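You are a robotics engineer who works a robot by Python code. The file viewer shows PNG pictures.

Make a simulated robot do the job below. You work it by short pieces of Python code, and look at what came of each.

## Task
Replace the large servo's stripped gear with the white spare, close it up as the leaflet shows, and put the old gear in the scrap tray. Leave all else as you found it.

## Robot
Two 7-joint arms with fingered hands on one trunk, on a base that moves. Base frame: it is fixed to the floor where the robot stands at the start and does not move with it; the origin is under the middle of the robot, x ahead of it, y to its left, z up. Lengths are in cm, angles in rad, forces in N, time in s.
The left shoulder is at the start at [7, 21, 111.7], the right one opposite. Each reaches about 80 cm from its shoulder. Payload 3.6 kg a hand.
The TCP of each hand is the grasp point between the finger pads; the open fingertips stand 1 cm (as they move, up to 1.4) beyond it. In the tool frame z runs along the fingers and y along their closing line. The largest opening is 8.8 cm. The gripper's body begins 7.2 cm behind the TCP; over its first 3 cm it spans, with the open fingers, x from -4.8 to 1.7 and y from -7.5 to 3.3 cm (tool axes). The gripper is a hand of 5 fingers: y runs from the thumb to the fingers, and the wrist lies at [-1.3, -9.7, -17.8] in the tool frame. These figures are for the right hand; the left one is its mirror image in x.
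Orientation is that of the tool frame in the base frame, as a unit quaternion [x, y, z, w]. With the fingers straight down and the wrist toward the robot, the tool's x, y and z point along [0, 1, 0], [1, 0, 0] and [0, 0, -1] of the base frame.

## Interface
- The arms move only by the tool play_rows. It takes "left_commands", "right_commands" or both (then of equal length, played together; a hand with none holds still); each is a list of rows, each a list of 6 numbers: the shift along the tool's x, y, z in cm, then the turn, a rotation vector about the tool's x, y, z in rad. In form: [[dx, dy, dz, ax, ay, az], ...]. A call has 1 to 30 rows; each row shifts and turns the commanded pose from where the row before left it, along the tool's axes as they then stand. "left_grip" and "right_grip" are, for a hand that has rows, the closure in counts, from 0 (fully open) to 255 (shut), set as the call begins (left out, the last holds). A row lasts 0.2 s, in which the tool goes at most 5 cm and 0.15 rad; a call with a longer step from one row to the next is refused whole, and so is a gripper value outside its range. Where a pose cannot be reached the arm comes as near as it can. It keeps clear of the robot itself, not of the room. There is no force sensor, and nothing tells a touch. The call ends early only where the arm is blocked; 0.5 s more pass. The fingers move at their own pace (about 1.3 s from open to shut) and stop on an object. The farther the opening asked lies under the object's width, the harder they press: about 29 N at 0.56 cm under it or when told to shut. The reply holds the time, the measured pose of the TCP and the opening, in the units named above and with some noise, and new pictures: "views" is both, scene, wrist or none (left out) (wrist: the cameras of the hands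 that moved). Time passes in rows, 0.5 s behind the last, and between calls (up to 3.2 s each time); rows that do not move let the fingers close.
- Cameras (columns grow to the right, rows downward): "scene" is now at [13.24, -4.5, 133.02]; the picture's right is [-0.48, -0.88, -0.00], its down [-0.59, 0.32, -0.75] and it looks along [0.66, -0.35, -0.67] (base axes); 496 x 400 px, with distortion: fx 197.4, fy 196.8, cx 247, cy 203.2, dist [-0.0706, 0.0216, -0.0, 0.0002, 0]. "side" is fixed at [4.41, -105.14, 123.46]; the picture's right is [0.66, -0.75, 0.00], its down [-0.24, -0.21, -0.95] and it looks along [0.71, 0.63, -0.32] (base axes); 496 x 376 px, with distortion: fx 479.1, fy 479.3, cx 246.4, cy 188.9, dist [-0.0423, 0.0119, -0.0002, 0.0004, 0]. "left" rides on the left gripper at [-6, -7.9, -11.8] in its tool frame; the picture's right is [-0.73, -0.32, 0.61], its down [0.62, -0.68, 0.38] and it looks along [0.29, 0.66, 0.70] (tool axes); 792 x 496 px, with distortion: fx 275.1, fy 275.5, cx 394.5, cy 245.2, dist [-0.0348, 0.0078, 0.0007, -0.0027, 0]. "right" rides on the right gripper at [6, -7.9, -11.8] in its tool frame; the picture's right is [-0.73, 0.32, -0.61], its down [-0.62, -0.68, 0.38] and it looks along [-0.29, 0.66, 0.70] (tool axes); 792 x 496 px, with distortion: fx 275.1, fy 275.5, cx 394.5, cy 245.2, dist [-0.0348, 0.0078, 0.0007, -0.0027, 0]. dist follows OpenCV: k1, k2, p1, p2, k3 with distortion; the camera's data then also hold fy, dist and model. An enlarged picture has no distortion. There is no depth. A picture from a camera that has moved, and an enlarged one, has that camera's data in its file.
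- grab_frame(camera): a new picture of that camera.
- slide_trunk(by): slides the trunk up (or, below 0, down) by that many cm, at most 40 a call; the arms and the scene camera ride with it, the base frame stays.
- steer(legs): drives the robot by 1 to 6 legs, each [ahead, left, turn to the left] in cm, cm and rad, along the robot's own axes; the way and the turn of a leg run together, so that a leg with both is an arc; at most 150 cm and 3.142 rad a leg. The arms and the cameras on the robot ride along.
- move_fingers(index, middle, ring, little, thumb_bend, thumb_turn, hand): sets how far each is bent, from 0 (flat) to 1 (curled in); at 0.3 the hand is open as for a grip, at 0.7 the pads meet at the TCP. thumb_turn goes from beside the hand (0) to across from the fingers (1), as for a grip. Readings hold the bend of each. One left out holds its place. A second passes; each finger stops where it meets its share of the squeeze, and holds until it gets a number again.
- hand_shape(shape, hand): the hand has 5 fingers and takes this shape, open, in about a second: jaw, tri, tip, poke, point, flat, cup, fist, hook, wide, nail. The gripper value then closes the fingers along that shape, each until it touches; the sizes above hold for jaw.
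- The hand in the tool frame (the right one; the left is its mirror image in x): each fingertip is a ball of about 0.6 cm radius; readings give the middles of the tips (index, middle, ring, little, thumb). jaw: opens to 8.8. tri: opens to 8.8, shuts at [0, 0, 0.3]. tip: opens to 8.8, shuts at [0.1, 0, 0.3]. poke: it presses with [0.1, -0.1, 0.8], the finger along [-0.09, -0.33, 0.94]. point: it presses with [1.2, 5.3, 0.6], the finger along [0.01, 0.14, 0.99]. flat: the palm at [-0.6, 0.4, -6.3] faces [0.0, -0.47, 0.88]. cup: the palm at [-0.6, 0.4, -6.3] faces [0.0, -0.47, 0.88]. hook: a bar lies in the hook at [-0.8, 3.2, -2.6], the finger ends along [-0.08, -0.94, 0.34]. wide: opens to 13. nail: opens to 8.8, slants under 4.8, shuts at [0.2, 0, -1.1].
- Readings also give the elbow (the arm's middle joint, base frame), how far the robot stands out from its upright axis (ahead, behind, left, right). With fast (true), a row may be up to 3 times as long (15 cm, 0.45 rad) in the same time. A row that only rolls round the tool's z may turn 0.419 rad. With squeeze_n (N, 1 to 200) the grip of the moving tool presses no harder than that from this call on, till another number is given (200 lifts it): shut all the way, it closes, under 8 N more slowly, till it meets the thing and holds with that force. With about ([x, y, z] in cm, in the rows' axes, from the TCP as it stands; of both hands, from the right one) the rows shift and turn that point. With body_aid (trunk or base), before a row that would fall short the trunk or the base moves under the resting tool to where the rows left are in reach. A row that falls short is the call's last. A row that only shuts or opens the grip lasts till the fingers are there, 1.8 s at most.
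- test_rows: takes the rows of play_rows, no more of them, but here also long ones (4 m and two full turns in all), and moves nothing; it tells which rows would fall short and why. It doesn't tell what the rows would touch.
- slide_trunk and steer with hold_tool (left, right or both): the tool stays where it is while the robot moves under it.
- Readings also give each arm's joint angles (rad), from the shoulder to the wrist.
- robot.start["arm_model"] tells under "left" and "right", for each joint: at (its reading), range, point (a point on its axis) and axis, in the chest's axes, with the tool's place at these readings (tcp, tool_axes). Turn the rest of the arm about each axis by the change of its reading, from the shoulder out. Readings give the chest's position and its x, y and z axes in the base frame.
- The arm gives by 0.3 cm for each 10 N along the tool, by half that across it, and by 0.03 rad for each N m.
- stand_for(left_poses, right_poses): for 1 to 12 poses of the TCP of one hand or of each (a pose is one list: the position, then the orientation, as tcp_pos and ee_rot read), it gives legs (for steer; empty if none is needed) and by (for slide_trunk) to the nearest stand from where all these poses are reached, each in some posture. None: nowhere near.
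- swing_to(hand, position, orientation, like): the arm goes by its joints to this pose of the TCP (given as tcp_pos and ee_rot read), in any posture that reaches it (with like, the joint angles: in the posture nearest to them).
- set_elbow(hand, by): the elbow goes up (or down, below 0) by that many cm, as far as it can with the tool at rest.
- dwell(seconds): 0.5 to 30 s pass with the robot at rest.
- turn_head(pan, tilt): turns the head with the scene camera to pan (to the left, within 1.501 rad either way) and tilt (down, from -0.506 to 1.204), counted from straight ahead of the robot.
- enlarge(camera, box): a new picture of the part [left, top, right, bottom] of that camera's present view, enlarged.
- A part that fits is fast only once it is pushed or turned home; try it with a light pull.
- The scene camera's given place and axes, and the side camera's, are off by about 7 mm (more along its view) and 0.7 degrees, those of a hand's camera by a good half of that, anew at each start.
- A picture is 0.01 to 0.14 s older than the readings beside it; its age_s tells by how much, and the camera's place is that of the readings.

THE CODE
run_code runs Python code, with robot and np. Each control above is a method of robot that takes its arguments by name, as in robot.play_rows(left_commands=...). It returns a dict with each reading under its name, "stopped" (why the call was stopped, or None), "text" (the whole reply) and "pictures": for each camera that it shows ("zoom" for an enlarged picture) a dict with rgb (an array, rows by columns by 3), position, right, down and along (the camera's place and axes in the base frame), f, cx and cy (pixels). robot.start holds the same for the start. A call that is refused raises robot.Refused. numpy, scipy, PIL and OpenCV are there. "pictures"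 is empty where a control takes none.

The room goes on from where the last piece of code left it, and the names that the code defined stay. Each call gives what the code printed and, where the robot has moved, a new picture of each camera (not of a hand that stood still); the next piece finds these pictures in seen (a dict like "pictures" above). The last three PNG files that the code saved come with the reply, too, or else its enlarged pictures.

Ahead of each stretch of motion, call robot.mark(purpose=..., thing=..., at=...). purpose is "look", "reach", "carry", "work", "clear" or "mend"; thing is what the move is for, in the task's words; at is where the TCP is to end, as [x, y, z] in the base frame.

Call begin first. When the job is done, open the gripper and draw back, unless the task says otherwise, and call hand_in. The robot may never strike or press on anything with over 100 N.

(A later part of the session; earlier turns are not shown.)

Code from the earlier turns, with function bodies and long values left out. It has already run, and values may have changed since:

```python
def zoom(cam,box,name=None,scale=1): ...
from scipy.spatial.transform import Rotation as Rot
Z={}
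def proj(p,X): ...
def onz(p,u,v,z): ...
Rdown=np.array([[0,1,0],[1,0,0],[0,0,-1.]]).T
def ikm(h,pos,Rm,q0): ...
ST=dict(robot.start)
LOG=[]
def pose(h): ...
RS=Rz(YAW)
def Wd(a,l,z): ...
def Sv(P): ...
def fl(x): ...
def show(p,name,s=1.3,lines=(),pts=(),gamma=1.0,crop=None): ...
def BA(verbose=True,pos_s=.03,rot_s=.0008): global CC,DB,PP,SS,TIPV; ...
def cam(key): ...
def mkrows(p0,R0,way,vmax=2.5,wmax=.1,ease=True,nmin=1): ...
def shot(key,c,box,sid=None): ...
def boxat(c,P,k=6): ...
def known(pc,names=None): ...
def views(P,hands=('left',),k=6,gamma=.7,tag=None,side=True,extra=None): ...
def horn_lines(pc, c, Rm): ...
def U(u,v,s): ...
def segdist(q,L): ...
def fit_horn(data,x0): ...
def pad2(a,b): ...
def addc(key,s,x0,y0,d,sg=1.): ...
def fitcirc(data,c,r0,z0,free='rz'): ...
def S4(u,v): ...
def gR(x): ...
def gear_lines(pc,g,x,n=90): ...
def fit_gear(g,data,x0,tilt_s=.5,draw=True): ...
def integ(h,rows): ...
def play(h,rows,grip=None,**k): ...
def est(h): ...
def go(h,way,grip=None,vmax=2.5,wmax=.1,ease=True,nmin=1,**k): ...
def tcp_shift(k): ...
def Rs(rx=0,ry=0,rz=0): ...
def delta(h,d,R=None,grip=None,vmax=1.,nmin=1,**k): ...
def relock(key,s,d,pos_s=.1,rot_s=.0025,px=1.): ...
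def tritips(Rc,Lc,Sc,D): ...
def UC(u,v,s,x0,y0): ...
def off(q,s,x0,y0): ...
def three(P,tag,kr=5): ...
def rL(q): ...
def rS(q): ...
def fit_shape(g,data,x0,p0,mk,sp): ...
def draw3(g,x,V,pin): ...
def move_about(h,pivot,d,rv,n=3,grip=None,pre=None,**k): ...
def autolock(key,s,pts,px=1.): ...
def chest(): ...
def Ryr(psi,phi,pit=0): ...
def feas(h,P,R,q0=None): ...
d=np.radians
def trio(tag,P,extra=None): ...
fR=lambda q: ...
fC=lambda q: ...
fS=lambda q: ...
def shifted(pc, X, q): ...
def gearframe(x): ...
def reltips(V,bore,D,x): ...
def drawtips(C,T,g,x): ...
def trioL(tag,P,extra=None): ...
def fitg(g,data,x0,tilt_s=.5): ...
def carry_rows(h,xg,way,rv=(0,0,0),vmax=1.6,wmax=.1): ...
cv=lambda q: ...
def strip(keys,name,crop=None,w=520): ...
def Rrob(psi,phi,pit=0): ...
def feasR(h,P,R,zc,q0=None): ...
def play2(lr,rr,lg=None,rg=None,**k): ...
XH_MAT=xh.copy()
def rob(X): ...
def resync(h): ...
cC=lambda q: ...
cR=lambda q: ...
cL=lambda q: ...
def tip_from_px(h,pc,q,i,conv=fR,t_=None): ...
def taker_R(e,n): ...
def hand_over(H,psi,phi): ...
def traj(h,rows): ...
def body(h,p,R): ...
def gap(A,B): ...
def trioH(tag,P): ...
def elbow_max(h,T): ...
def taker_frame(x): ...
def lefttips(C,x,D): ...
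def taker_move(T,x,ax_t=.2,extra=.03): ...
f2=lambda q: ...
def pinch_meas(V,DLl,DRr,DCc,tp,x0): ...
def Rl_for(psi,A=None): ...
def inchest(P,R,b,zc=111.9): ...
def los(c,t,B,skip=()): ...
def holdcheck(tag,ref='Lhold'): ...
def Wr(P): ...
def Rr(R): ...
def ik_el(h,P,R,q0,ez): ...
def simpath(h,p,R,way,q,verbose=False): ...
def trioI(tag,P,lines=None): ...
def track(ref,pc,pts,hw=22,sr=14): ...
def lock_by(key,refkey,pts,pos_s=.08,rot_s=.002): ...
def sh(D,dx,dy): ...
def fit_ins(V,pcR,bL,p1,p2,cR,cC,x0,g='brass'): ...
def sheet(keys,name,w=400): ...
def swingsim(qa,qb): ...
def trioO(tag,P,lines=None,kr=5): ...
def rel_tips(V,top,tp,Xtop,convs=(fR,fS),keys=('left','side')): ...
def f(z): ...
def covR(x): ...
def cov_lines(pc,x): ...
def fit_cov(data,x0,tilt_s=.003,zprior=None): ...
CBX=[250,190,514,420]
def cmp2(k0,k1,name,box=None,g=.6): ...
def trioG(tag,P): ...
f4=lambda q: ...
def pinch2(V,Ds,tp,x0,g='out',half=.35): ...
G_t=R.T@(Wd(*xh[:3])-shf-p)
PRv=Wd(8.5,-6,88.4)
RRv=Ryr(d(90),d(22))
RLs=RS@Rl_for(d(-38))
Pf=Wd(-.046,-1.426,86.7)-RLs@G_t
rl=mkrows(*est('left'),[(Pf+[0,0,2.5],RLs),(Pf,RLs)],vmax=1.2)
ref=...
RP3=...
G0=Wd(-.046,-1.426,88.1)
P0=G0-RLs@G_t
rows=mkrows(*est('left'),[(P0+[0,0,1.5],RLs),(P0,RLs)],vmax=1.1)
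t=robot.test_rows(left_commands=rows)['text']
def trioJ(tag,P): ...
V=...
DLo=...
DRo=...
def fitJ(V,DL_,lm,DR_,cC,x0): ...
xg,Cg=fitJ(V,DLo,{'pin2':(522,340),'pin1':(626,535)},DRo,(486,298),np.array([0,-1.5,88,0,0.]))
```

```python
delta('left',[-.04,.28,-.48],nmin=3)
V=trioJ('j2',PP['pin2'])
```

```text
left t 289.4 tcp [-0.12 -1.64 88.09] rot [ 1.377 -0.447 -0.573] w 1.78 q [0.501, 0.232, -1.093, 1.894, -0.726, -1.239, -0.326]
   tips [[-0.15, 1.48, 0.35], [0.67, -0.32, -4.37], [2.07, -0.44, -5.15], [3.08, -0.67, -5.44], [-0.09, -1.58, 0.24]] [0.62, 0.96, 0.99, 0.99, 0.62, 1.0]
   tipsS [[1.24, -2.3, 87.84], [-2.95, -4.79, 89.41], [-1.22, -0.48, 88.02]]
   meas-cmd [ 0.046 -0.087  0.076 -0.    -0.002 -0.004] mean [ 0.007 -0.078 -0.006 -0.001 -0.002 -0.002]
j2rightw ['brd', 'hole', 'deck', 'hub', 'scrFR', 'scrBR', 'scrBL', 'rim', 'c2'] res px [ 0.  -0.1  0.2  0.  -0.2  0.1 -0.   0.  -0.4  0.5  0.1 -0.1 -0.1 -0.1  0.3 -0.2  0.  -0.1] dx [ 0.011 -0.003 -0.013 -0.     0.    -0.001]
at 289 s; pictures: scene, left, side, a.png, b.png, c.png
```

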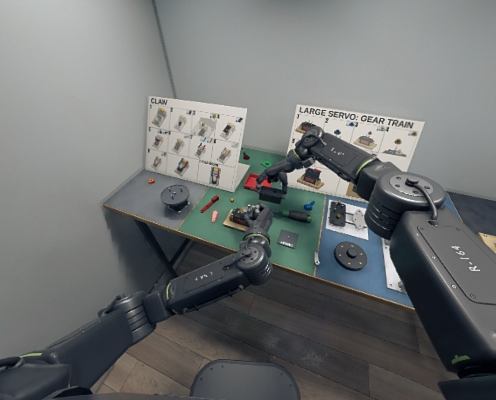

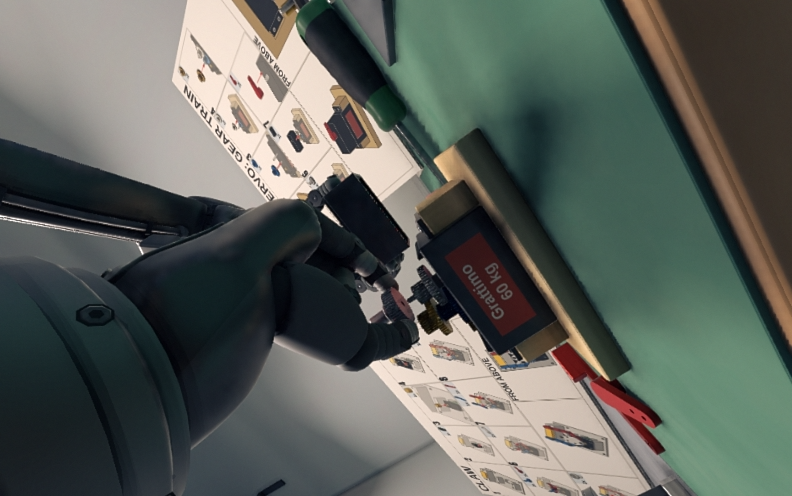

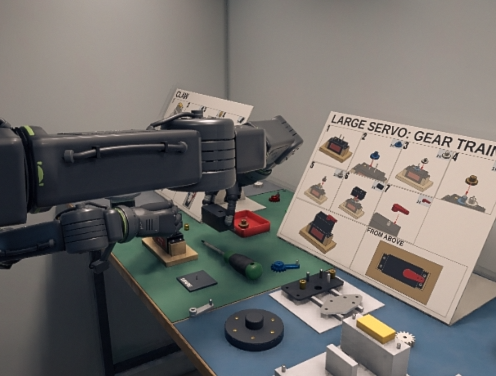

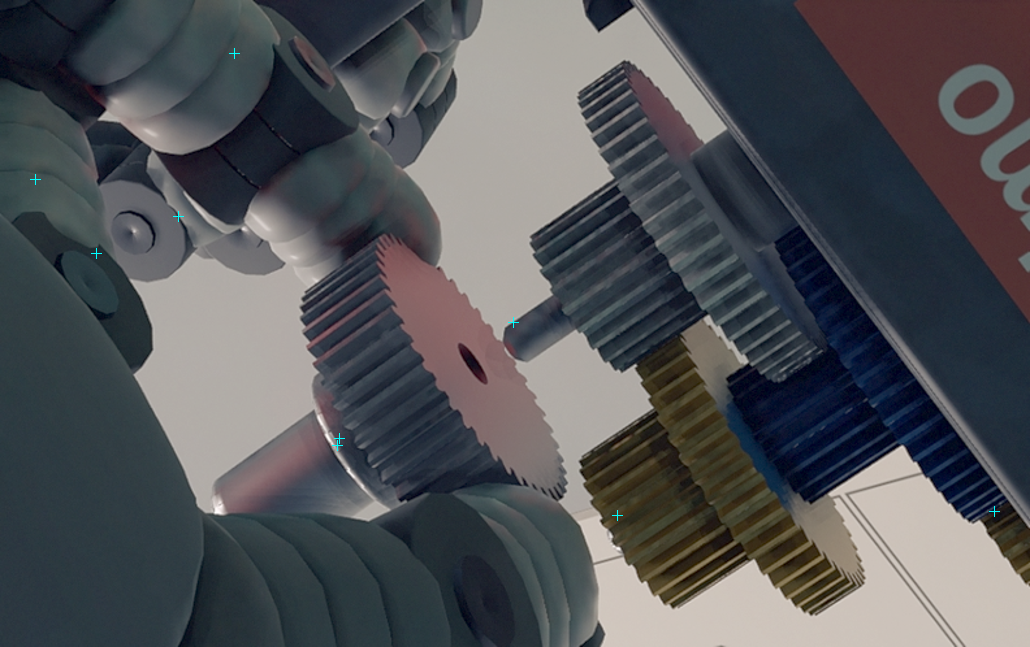

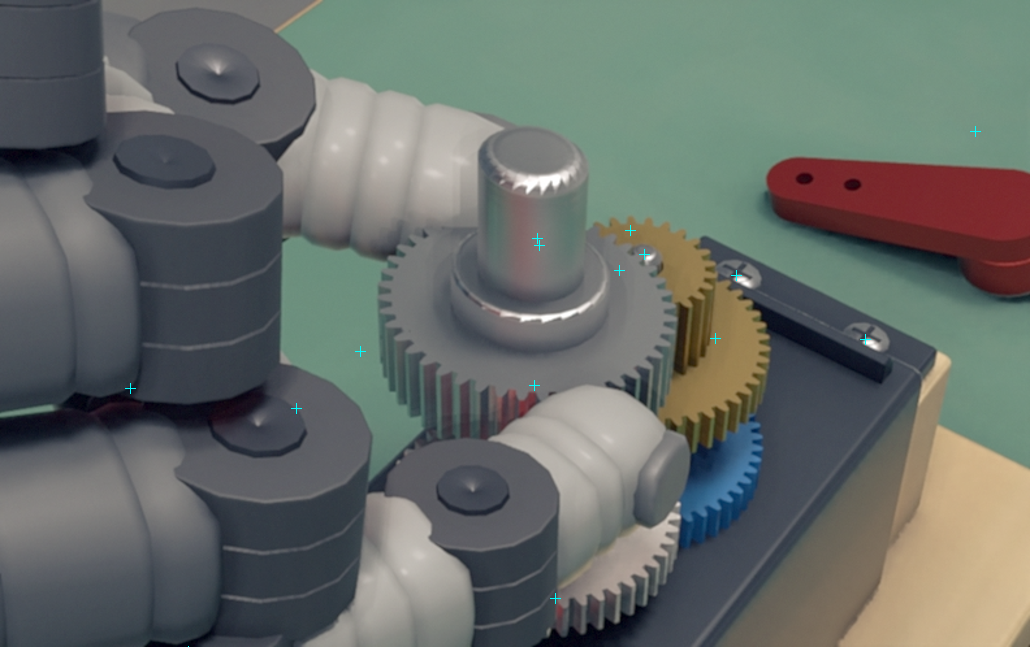

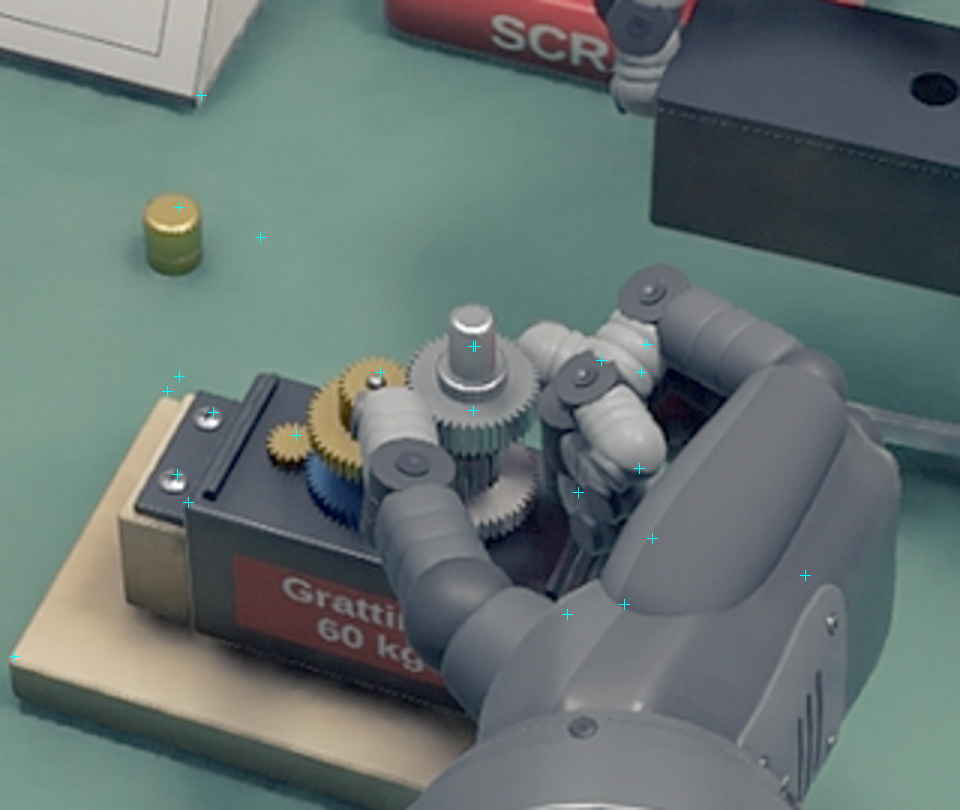

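```python
DRo2={'c':(532,151),'wt':[(378,296),(390,262),(430,231),(388,338),(435,378),(500,395),(676,315),(664,275),(610,235)],'ct':[(451,275),(463,300),(530,322),(590,303),(609,277)],'wb':[(383,378),(412,415),(455,438)]}
xg,Cg=fitJ(V,sh(DLo,62,-3.5),{'pin2':(511,347),'pin1':(616,541)},DRo2,(471,317),xg)
```

```text
out bottom [-0.051 -1.489 87.405] tilt [-0.008 -0.018] rms 1.24 sd [0.017 0.011 0.01  0.007 0.007] 
 cam shifts [[0.07, -0.13, -0.11], [-0.0, 0.01, 0.0], [0.08, -0.07, 0.07]]
to pin [ 0.005  0.064 -0.307]
at 289 s; pictures: a.png, b.png
```

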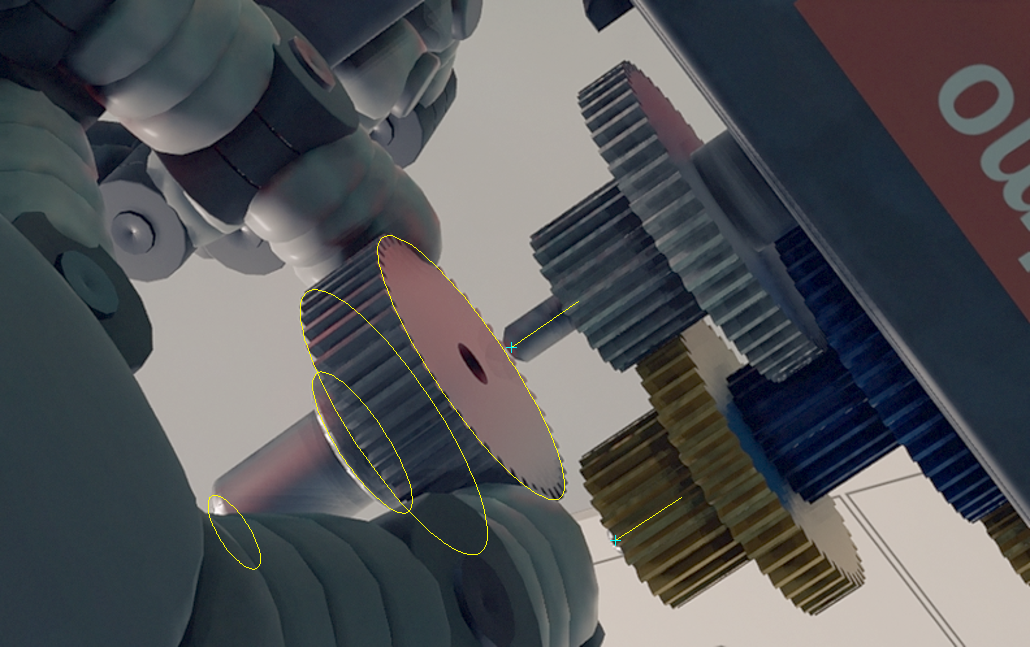

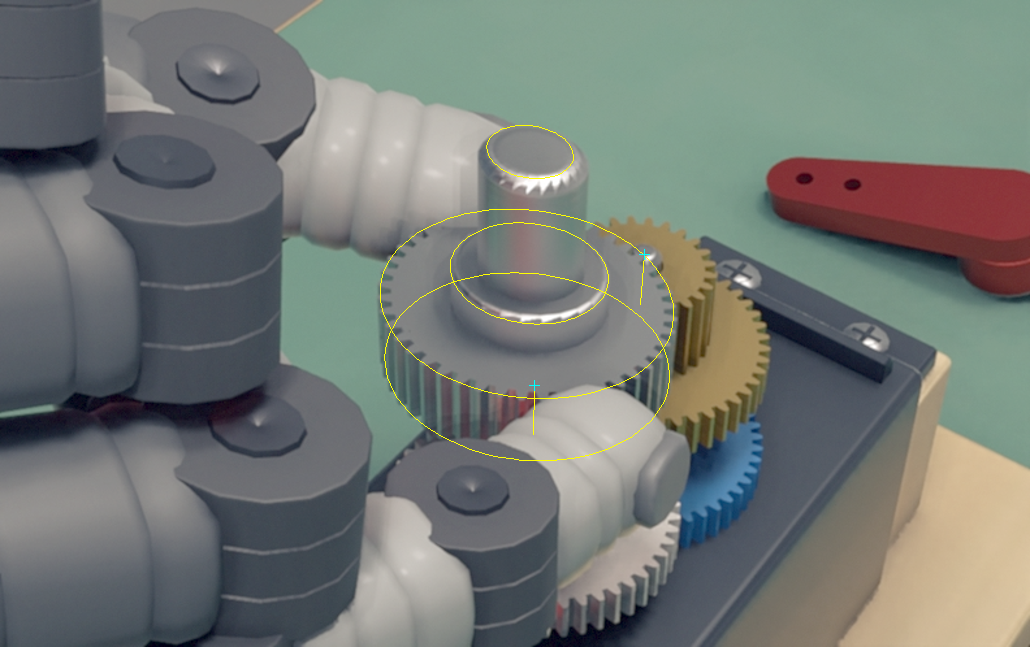

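```python
delta('left',[.005,.05,-.27],nmin=3)
V=trioJ('j3',PP['pin2'])
```

```text
left t 290.2 tcp [-0.169 -1.612 87.67 ] rot [ 1.376 -0.447 -0.571] w 1.78 q [0.497, 0.234, -1.093, 1.892, -0.731, -1.236, -0.321]
   tips [[-0.15, 1.48, 0.35], [0.67, -0.32, -4.37], [2.07, -0.44, -5.15], [3.08, -0.67, -5.44], [-0.09, -1.58, 0.24]] [0.62, 0.96, 0.99, 0.99, 0.62, 1.0]
   tipsS [[1.19, -2.27, 87.42], [-3.0, -4.76, 88.99], [-1.28, -0.46, 87.6]]
   meas-cmd [-0.007 -0.109 -0.074 -0.001 -0.003 -0.002] mean [ 0.003 -0.086 -0.023 -0.001 -0.002 -0.002]
j3rightw ['brd', 'hole', 'deck', 'hub', 'scrFR', 'scrBR', 'scrBL', 'rim', 'c2'] res px [ 0.1 -0.1 -0.  -0.  -0.2  0.1  0.1 -0.  -1.3  0.4  0.1 -0.2  0.1  0.2  0.1 -0.1  0.2 -0.1] dx [ 0.016 -0.01  -0.005 -0.     0.    -0.001]
at 290 s; pictures: scene, side, a.png, b.png, c.png
```

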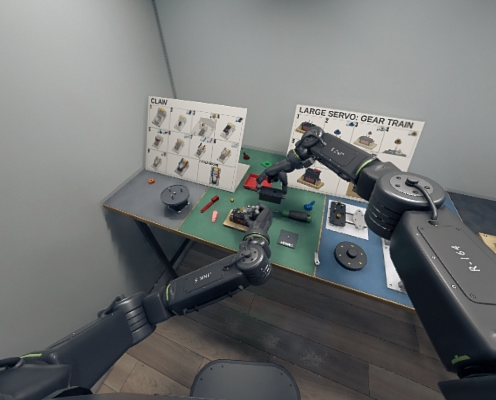

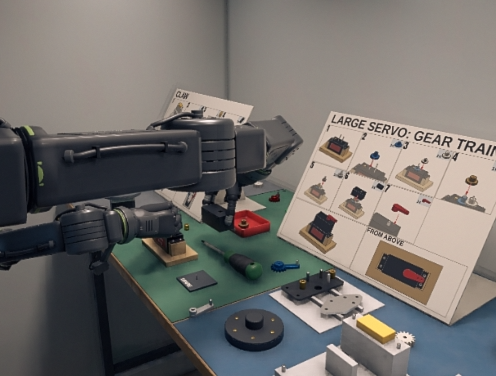

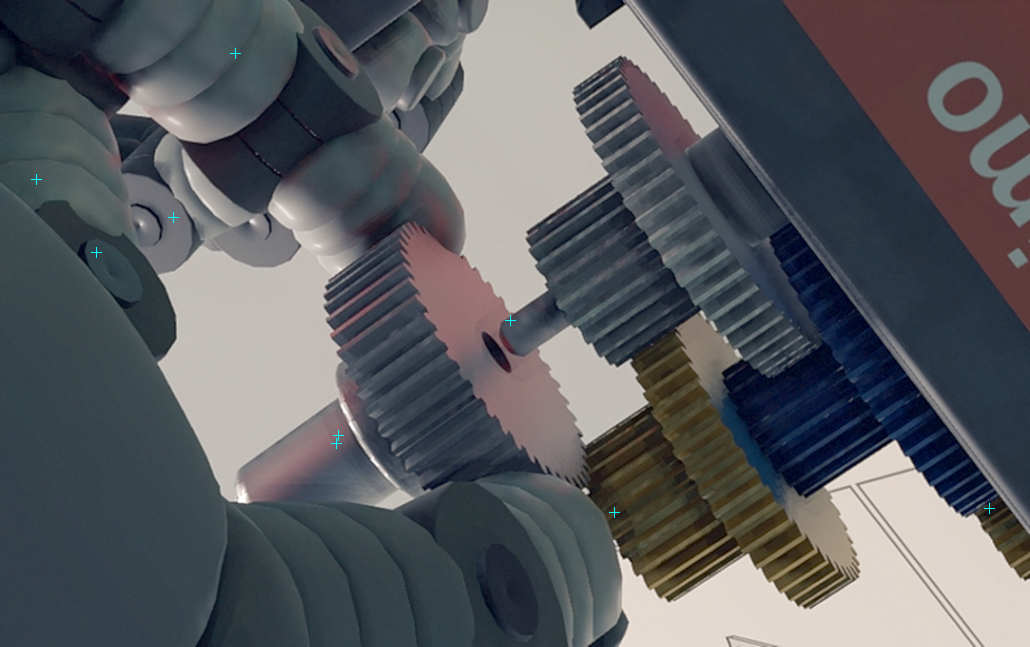

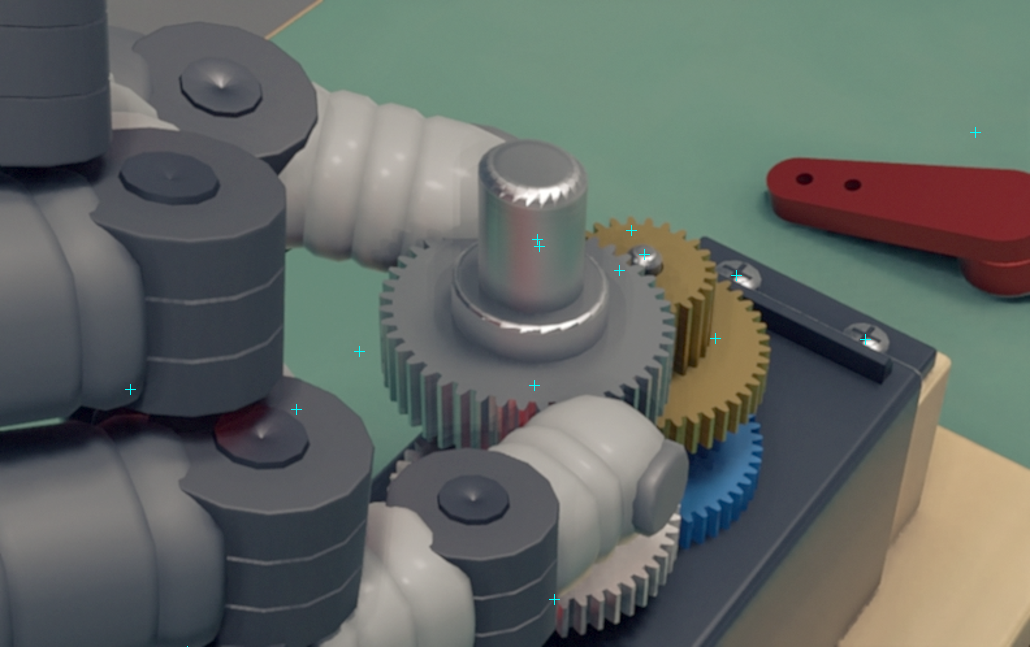

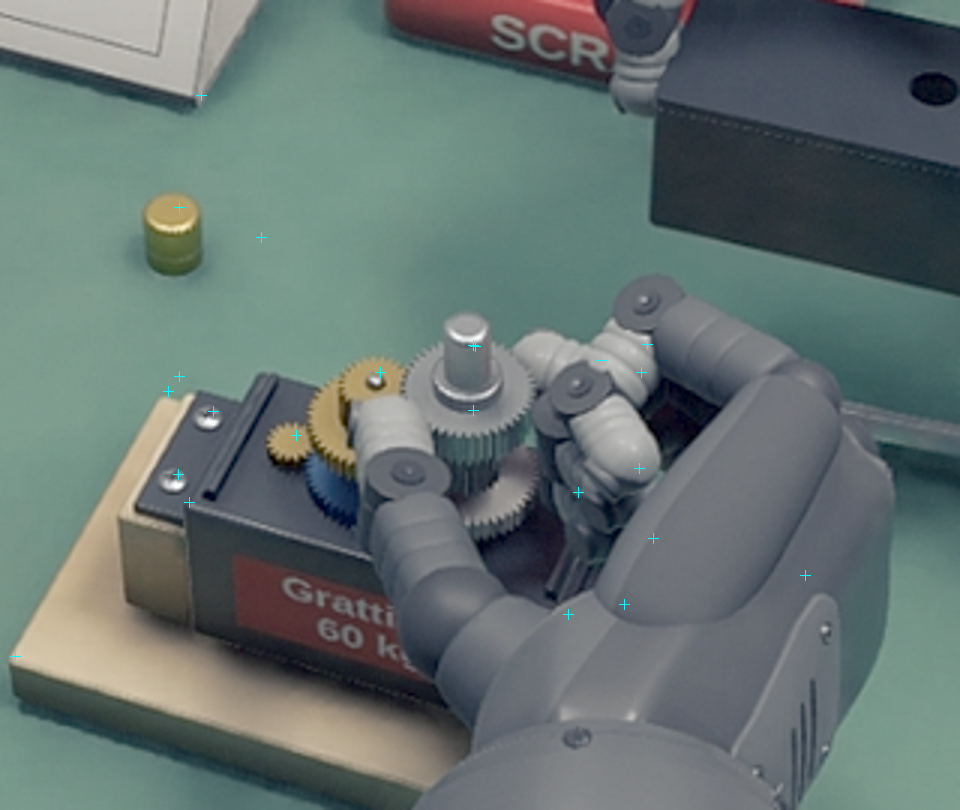

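```python
D3=sh(DRo2,.5,11);D3['c']=(532,164)
xg,Cg=fitJ(V,sh(DLo,86,-15),{'pin2':(508,341)},D3,(467,326),xg)
e=Sv(PP['pin2'])-xg[:3]
if np.hypot(e[0],e[1])<.08:
    delta('left',[e[0],e[1],-.33],nmin=3)
    V=trioJ('j4',PP['pin2'])
```

```text
out bottom [-0.095 -1.422 87.213] tilt [-0.007 -0.017] rms 1.31 sd [0.018 0.011 0.011 0.007 0.008] 
 cam shifts [[0.06, -0.1, -0.09], [-0.0, 0.01, -0.0], [0.11, -0.06, 0.05]]
to pin [ 0.05  -0.004 -0.115]
left t 291.3 tcp [-0.218 -1.584 87.35 ] rot [ 1.376 -0.447 -0.571] w 1.78 q [0.496, 0.236, -1.093, 1.88, -0.737, -1.225, -0.311]
   tips [[-0.15, 1.48, 0.35], [0.67, -0.32, -4.37], [2.07, -0.44, -5.15], [3.08, -0.67, -5.44], [-0.09, -1.58, 0.24]] [0.62, 0.96, 0.99, 0.99, 0.62, 1.0]
   tipsS [[1.14, -2.24, 87.1], [-3.05, -4.73, 88.67], [-1.32, -0.43, 87.28]]
   meas-cmd [-0.105 -0.078 -0.064 -0.001 -0.003 -0.002] mean [-0.018 -0.084 -0.031 -0.001 -0.002 -0.002]
j4rightw ['brd', 'hole', 'deck', 'hub', 'scrBR', 'scrBL', 'c2'] res px [ 0.2  0.  -0.1 -0.1 -0.1  0.1  0.   0.1  0.1 -0.  -0.1  0.1 -0.  -0.1] dx [ 0.078  0.062  0.158 -0.001  0.001 -0.001]
at 291 s; pictures: scene, left, side, a.png, b.png, c.png
```

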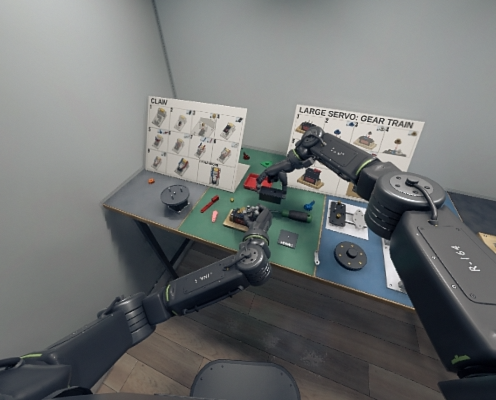

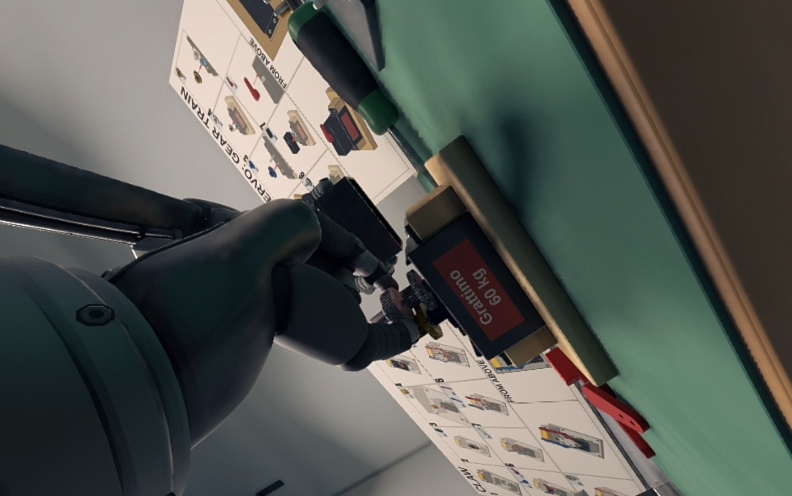

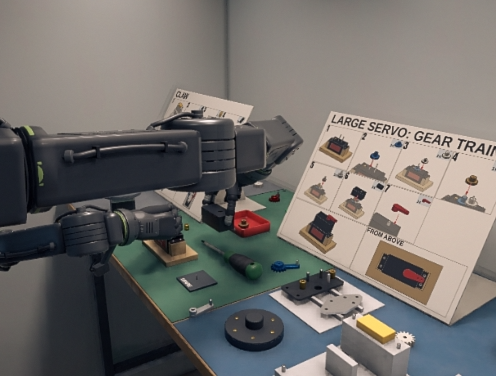

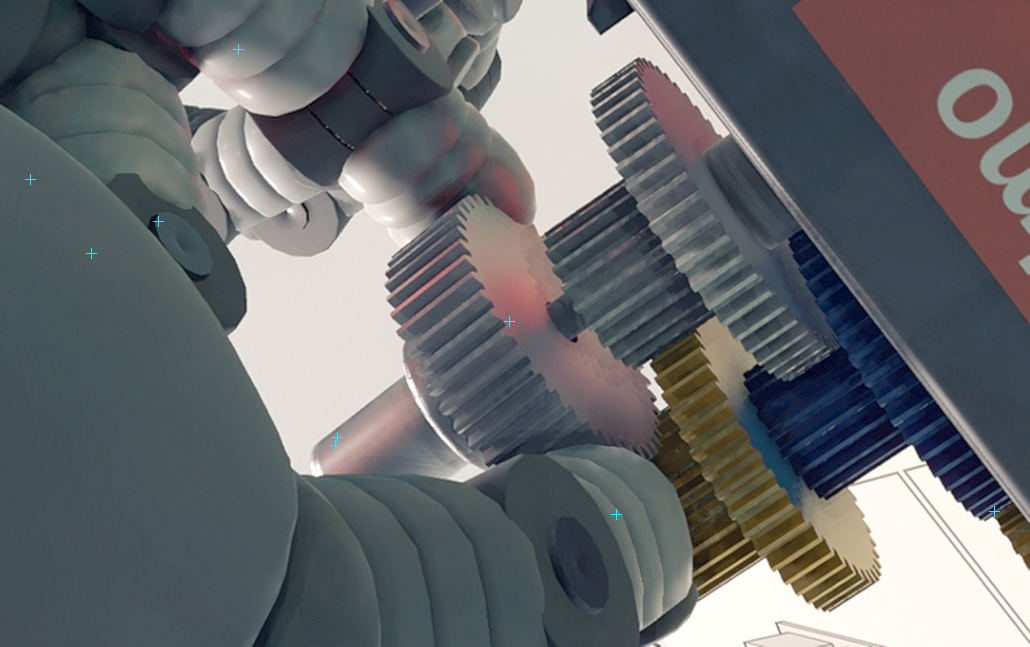

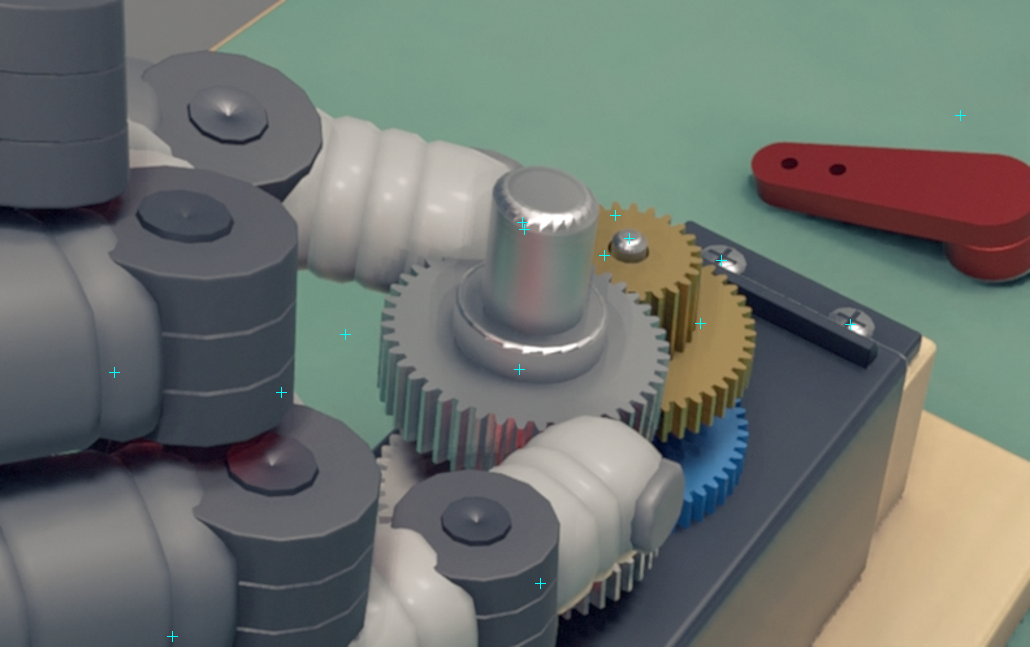

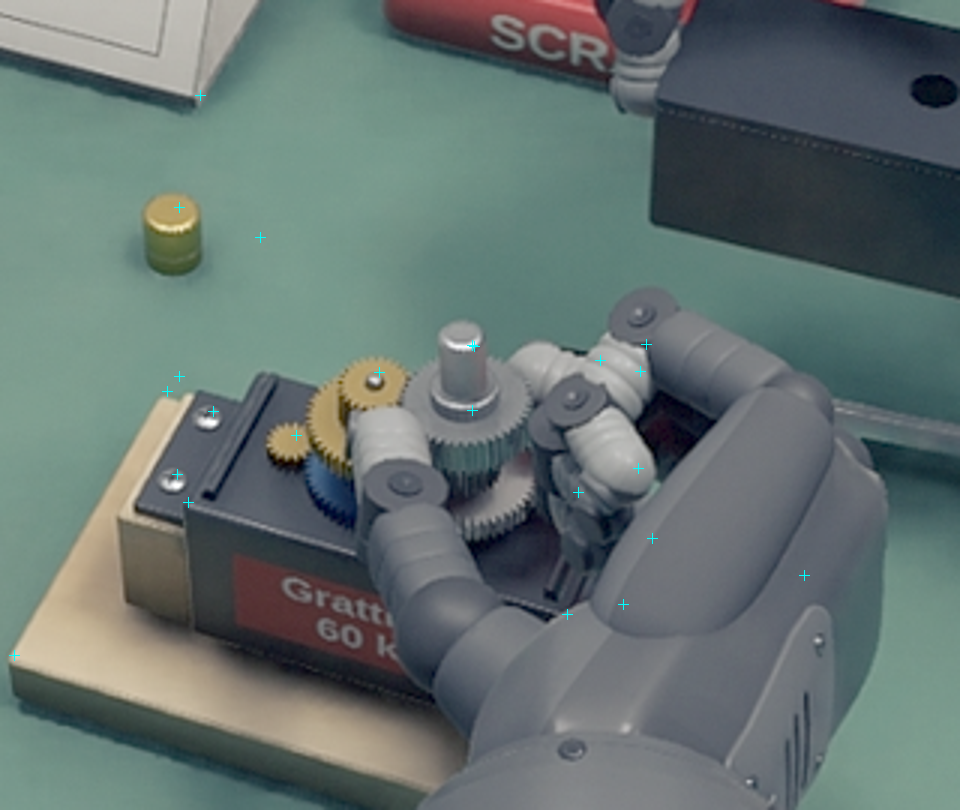

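```python
delta('left',[-.03,-.07,-.17],nmin=2)
robot.mark(purpose='clear',thing='output gear',at=fl(est('left')[0]))
play('left',[[0,0,0,0,0,0]],grip=160)
V=trioJ('j5',PP['pin2'])
xs=np.array([-.046,-1.426,86.55,0,0])
show(V['right'],'b.png',1.3,gamma=.7,lines=gear_lines(V['right'],'out',xs).values())
```

```text
left t 292.0 tcp [-0.168 -1.654 87.23 ] rot [ 1.376 -0.447 -0.571] w 1.78 q [0.492, 0.234, -1.094, 1.878, -0.742, -1.225, -0.307]
   tips [[-0.15, 1.48, 0.35], [0.67, -0.32, -4.37], [2.07, -0.44, -5.15], [3.08, -0.67, -5.44], [-0.09, -1.58, 0.24]] [0.62, 0.96, 0.99, 0.99, 0.62, 1.0]
   tipsS [[1.19, -2.31, 86.98], [-3.0, -4.8, 88.55], [-1.27, -0.5, 87.16]]
   meas-cmd [-0.025 -0.077 -0.014 -0.001 -0.003 -0.002] mean [-0.02  -0.083 -0.028 -0.001 -0.003 -0.002]
left t 293.7 tcp [-0.156 -1.661 87.24 ] rot [ 1.376 -0.447 -0.571] w 3.26 q [0.492, 0.234, -1.094, 1.878, -0.742, -1.225, -0.307]
   tips [[0.04, 2.23, 0.29], [0.71, -0.28, -3.96], [2.12, -0.63, -4.71], [3.0, -0.69, -5.18], [0.02, -2.31, 0.3]] [0.54, 0.93, 0.95, 0.96, 0.56, 1.0]
   tipsS [[1.78, -2.81, 87.16], [-2.7, -4.51, 88.54], [-1.79, 0.0, 87.29]]
   meas-cmd [-0.013 -0.084 -0.004 -0.001 -0.003 -0.002] mean [-0.019 -0.083 -0.025 -0.001 -0.003 -0.002]
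j5rightw ['brd', 'hole', 'deck', 'hub', 'scrBL', 'c2'] res px [ 0.2  0.  -0.1 -0.  -0.1 -0.1 -0.   0.1  0.   0.2  0.  -0.1] dx [ 0.08   0.052  0.149 -0.001  0.001 -0.001]
at 294 s; pictures: scene, left, side, a.png, c.png, b.png
```

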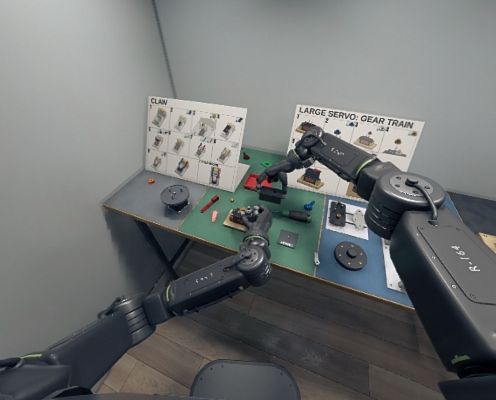

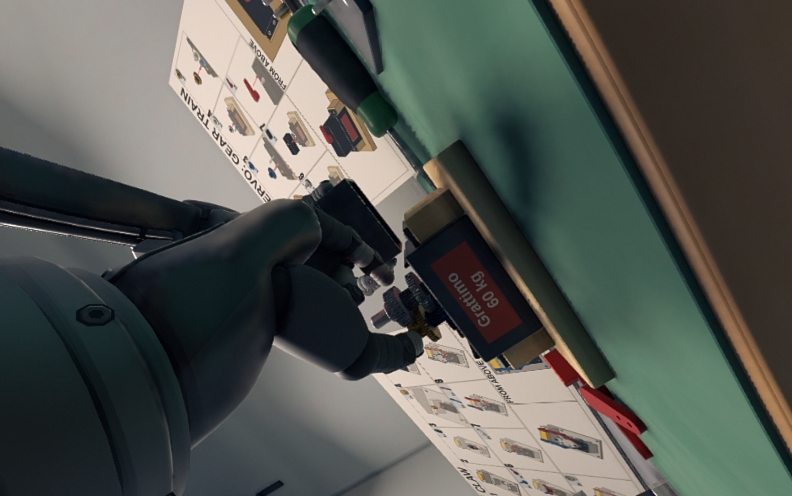

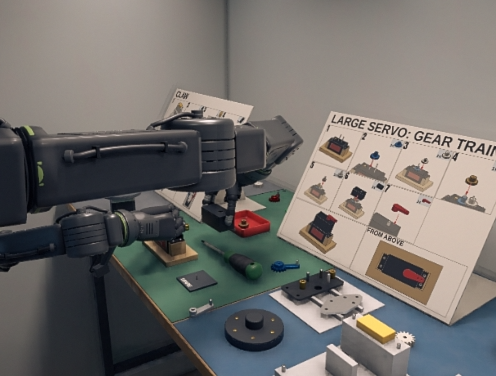

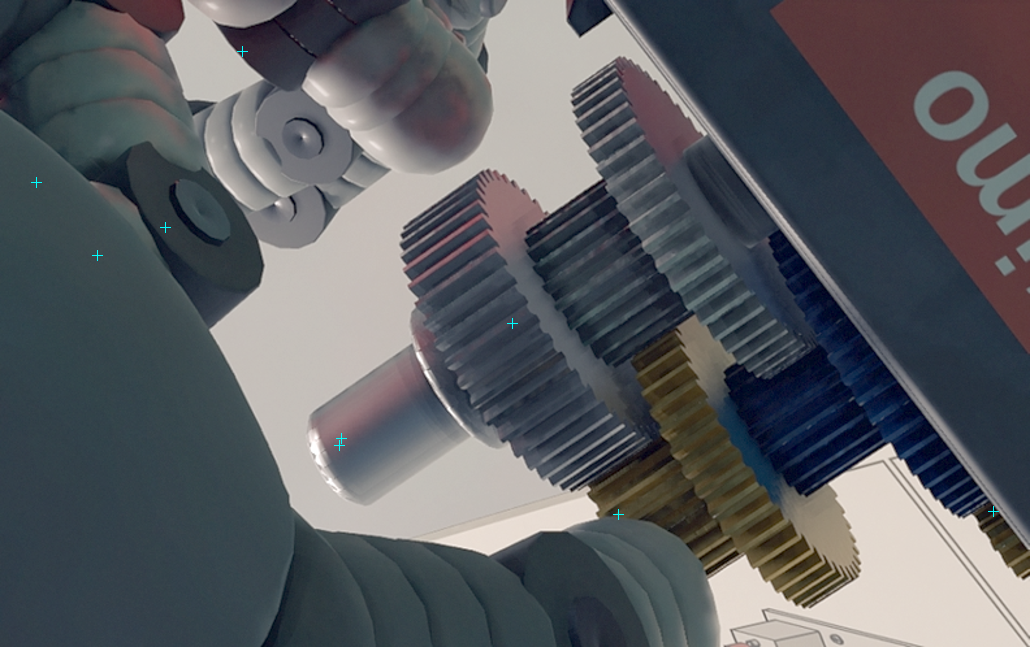

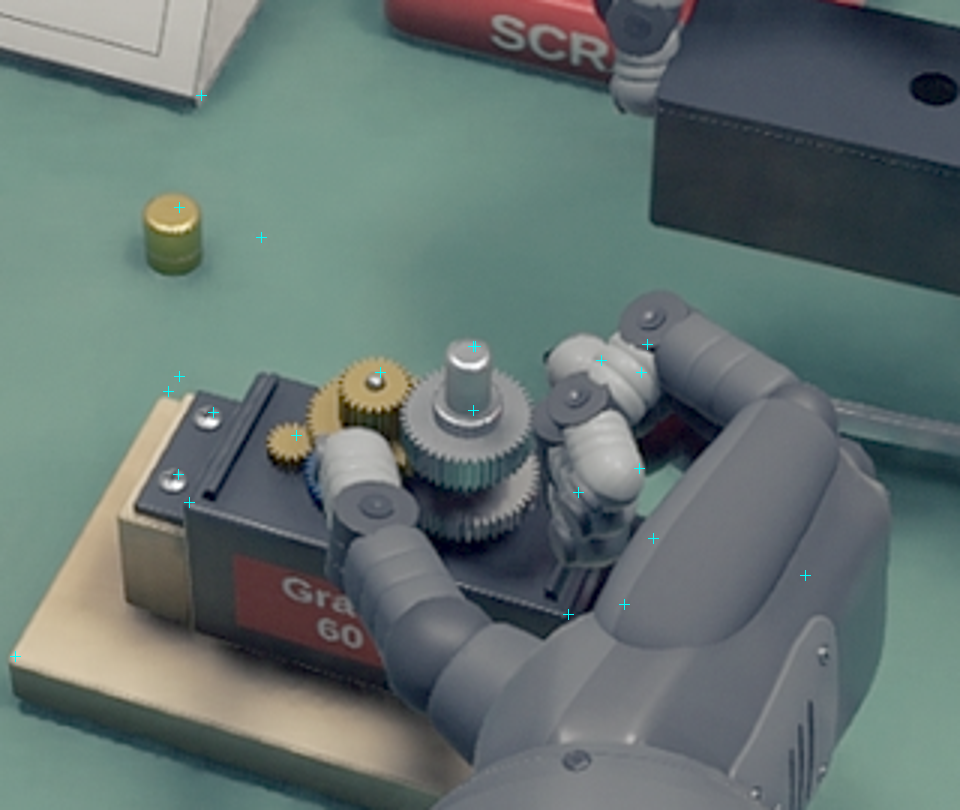

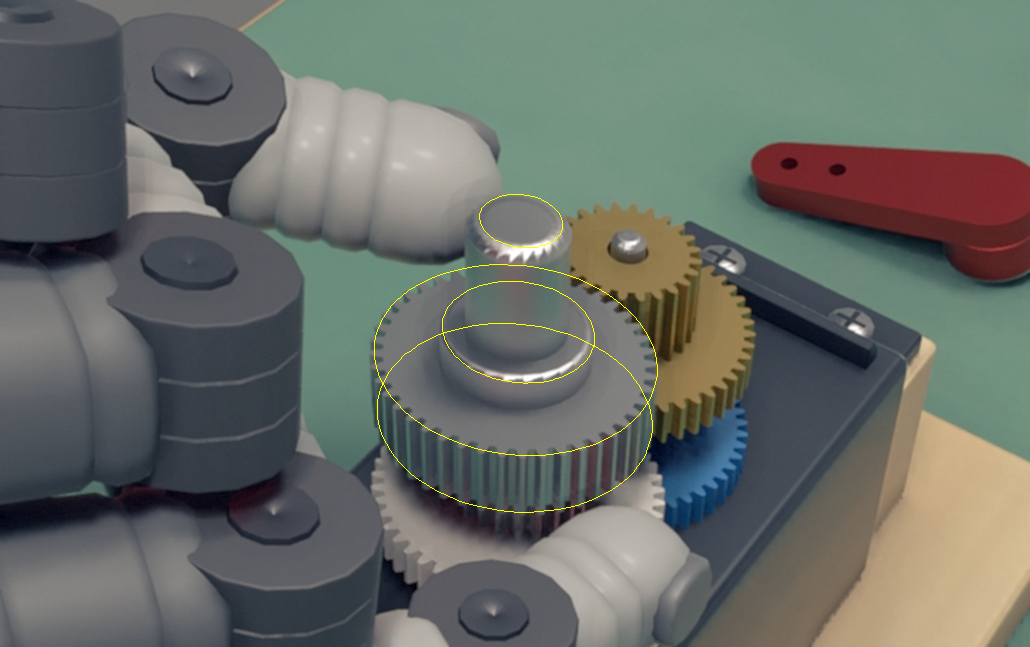

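```python
for i,l in enumerate(LOG):
    if 'left_tcp_pos' in l and 109<l['time']<135:
        P=Sv(np.array(l['left_tcp_pos']))
        print(i,l['time'],P.round(2).tolist(),Rot.from_matrix(RS.T@Rot.from_quat(l['left_ee_rot']).as_matrix()@Rdown.T).as_rotvec().round(2).tolist(),l['left_shape'],l['left_grip_width'],np.array(l['left_fingertips'])[[0,1,4]].tolist())
print(XH_MAT)
c,A=chest();p,R=est('left');q0=np.array(ST['left_joint angles']);BR=body('right',*pose('right'))
qa,mm,ee=simpath('left',p,R,[(p+[0,0,3.5],R),(p+RS@np.array([-1.5,3,6.]),R)],q0);print(qa,mm,ee)
Pt=Wd(-1,14,90);Rt=Ryr(d(-72),0)
qb,e,m=ikm('left',A.T@(Pt-c),A.T@Rt,np.array([1.2,.9,-1.4,1.6,1.4,-.6,-.3]));print(qb,m);swingsim(qa,qb)
print(elbow_max('left',[(Pt,Rt),(Wd(0,10.9,81),Rt)]))
# cover in hand
shot('v0right','right',CBX,sid='j5rightw');pcR=cam('v0right')
p,R=pose('right');xcv=np.r_[Sv(p+R@[0,-.2,.25])+[0,0,1.0],0,0,0]
show(pcR,'a.png',1.3,gamma=.6,lines=cov_lines(pcR,xcv).values())
pcS=shot('v0scene','scene',boxat('scene',Wd(4,-4,86),6));show(pcS,'b.png',2,gamma=.6,lines=cov_lines(pcS,xcv).values())
pcD=shot('v0side','side',boxat('side',Wd(5,-4,86),6));show(pcD,'c.png',2,gamma=.6,lines=cov_lines(pcD,xcv).values())
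```

```text
57 109.4 [1.5, 16.04, 86.03] [-0.0, 0.0, -1.07] tri 0.83 [[-0.66, 0.95, 0.37], [0.63, 0.97, 0.27], [0.01, -1.07, 0.16]]
58 114.2 [1.5, 16.07, 86.02] [-0.0, 0.0, -1.07] tri 0.83 [[-0.66, 0.95, 0.37], [0.63, 0.97, 0.27], [0.01, -1.07, 0.16]]
59 115.1 [1.5, 16.07, 86.03] [-0.0, 0.0, -1.07] tri 0.83 [[-0.66, 0.95, 0.37], [0.63, 0.97, 0.27], [0.01, -1.07, 0.16]]
60 116.8 [1.5, 16.07, 86.03] [-0.0, 0.0, -1.07] tri 0.83 [[-0.66, 0.95, 0.37], [0.63, 0.97, 0.27], [0.01, -1.07, 0.16]]
61 118.3 [1.5, 16.07, 86.03] [-0.0, 0.0, -1.07] tri 0.83 [[-0.66, 0.95, 0.37], [0.63, 0.97, 0.27], [0.01, -1.07, 0.16]]
62 119.0 [1.5, 16.08, 86.03] [-0.0, 0.0, -1.07] tri 0.83 [[-0.66, 0.95, 0.37], [0.63, 0.97, 0.27], [0.01, -1.07, 0.16]]
63 120.8 [1.5, 16.07, 86.03] [-0.0, 0.0, -1.07] tri 0.83 [[-0.66, 0.95, 0.37], [0.63, 0.97, 0.27], [0.01, -1.07, 0.16]]
64 123.3 [1.49, 16.06, 86.03] [-0.0, 0.0, -1.07] tri 0.83 [[-0.66, 0.95, 0.37], [0.63, 0.97, 0.27], [0.01, -1.07, 0.16]]
65 126.5 [1.5, 16.04, 86.03] [-0.0, 0.0, -1.07] tri 0.83 [[-0.66, 0.95, 0.37], [0.63, 0.97, 0.27], [0.01, -1.07, 0.16]]
66 127.5 [1.5, 16.04, 86.04] [-0.0, 0.0, -1.07] tri 0.83 [[-0.66, 0.95, 0.37], [0.63, 0.97, 0.27], [0.01, -1.07, 0.16]]
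67 129.3 [1.5, 16.04, 86.03] [-0.0, 0.0, -1.07] tri 0.83 [[-0.66, 0.95, 0.37], [0.63, 0.97, 0.27], [0.01, -1.07, 0.16]]
68 131.3 [1.49, 16.04, 86.03] [-0.0, 0.0, -1.07] tri 0.83 [[-0.66, 0.95, 0.37], [0.63, 0.97, 0.27], [0.01, -1.07, 0.16]]
69 132.5 [1.49, 16.05, 86.04] [-0.0, 0.0, -1.07] tri 0.83 [[-0.66, 0.95, 0.37], [0.63, 0.97, 0.27], [0.01, -1.07, 0.16]]
[-0.001 10.863 80.823  0.307 -0.052 -1.312]
[ 0.542  0.302 -1.017  2.073 -0.589 -1.32  -0.457] 0.09421329292438596 4.213209545527779e-06
[ 1.586  0.678 -1.724  1.21   2.234 -1.15  -1.205] 0.2638449981473079
  0.0 [-1.7  1.3 93.2] elbow [-37.  15.  87.] low 86.7 gap 7.1
  0.12 [ 0.3  0.  87.8] elbow [-35.  17.  89.] low 85.0 gap 5.2
  0.25 [ 0.8  0.6 82.9] elbow [-33.  19.  92.] low 80.8 gap 5.4
  0.38 [ 0.2  2.6 79.4] elbow [-32.  20.  95.] low 77.1 gap 7.1
  0.5 [-1.   5.4 77.7] elbow [-31.  22.  98.] low 75.5 gap 8.3
  0.62 [-2.2  8.1 78. ] elbow [-30.  24. 102.] low 75.8 gap 9.5
  0.75 [-2.8 10.4 80.2] elbow [-30.  25. 105.] low 78.3 gap 10.3
  0.88 [-2.5 12.2 84.2] elbow [-31.  26. 108.] low 82.7 gap 11.7
  1.0 [-1. 14. 90.] elbow [-32.  27. 111.] low 89.0 gap 13.2
[(26.1, 27.4), (23.6, 24.7)]
at 294 s; pictures: a.png, b.png, c.png
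```

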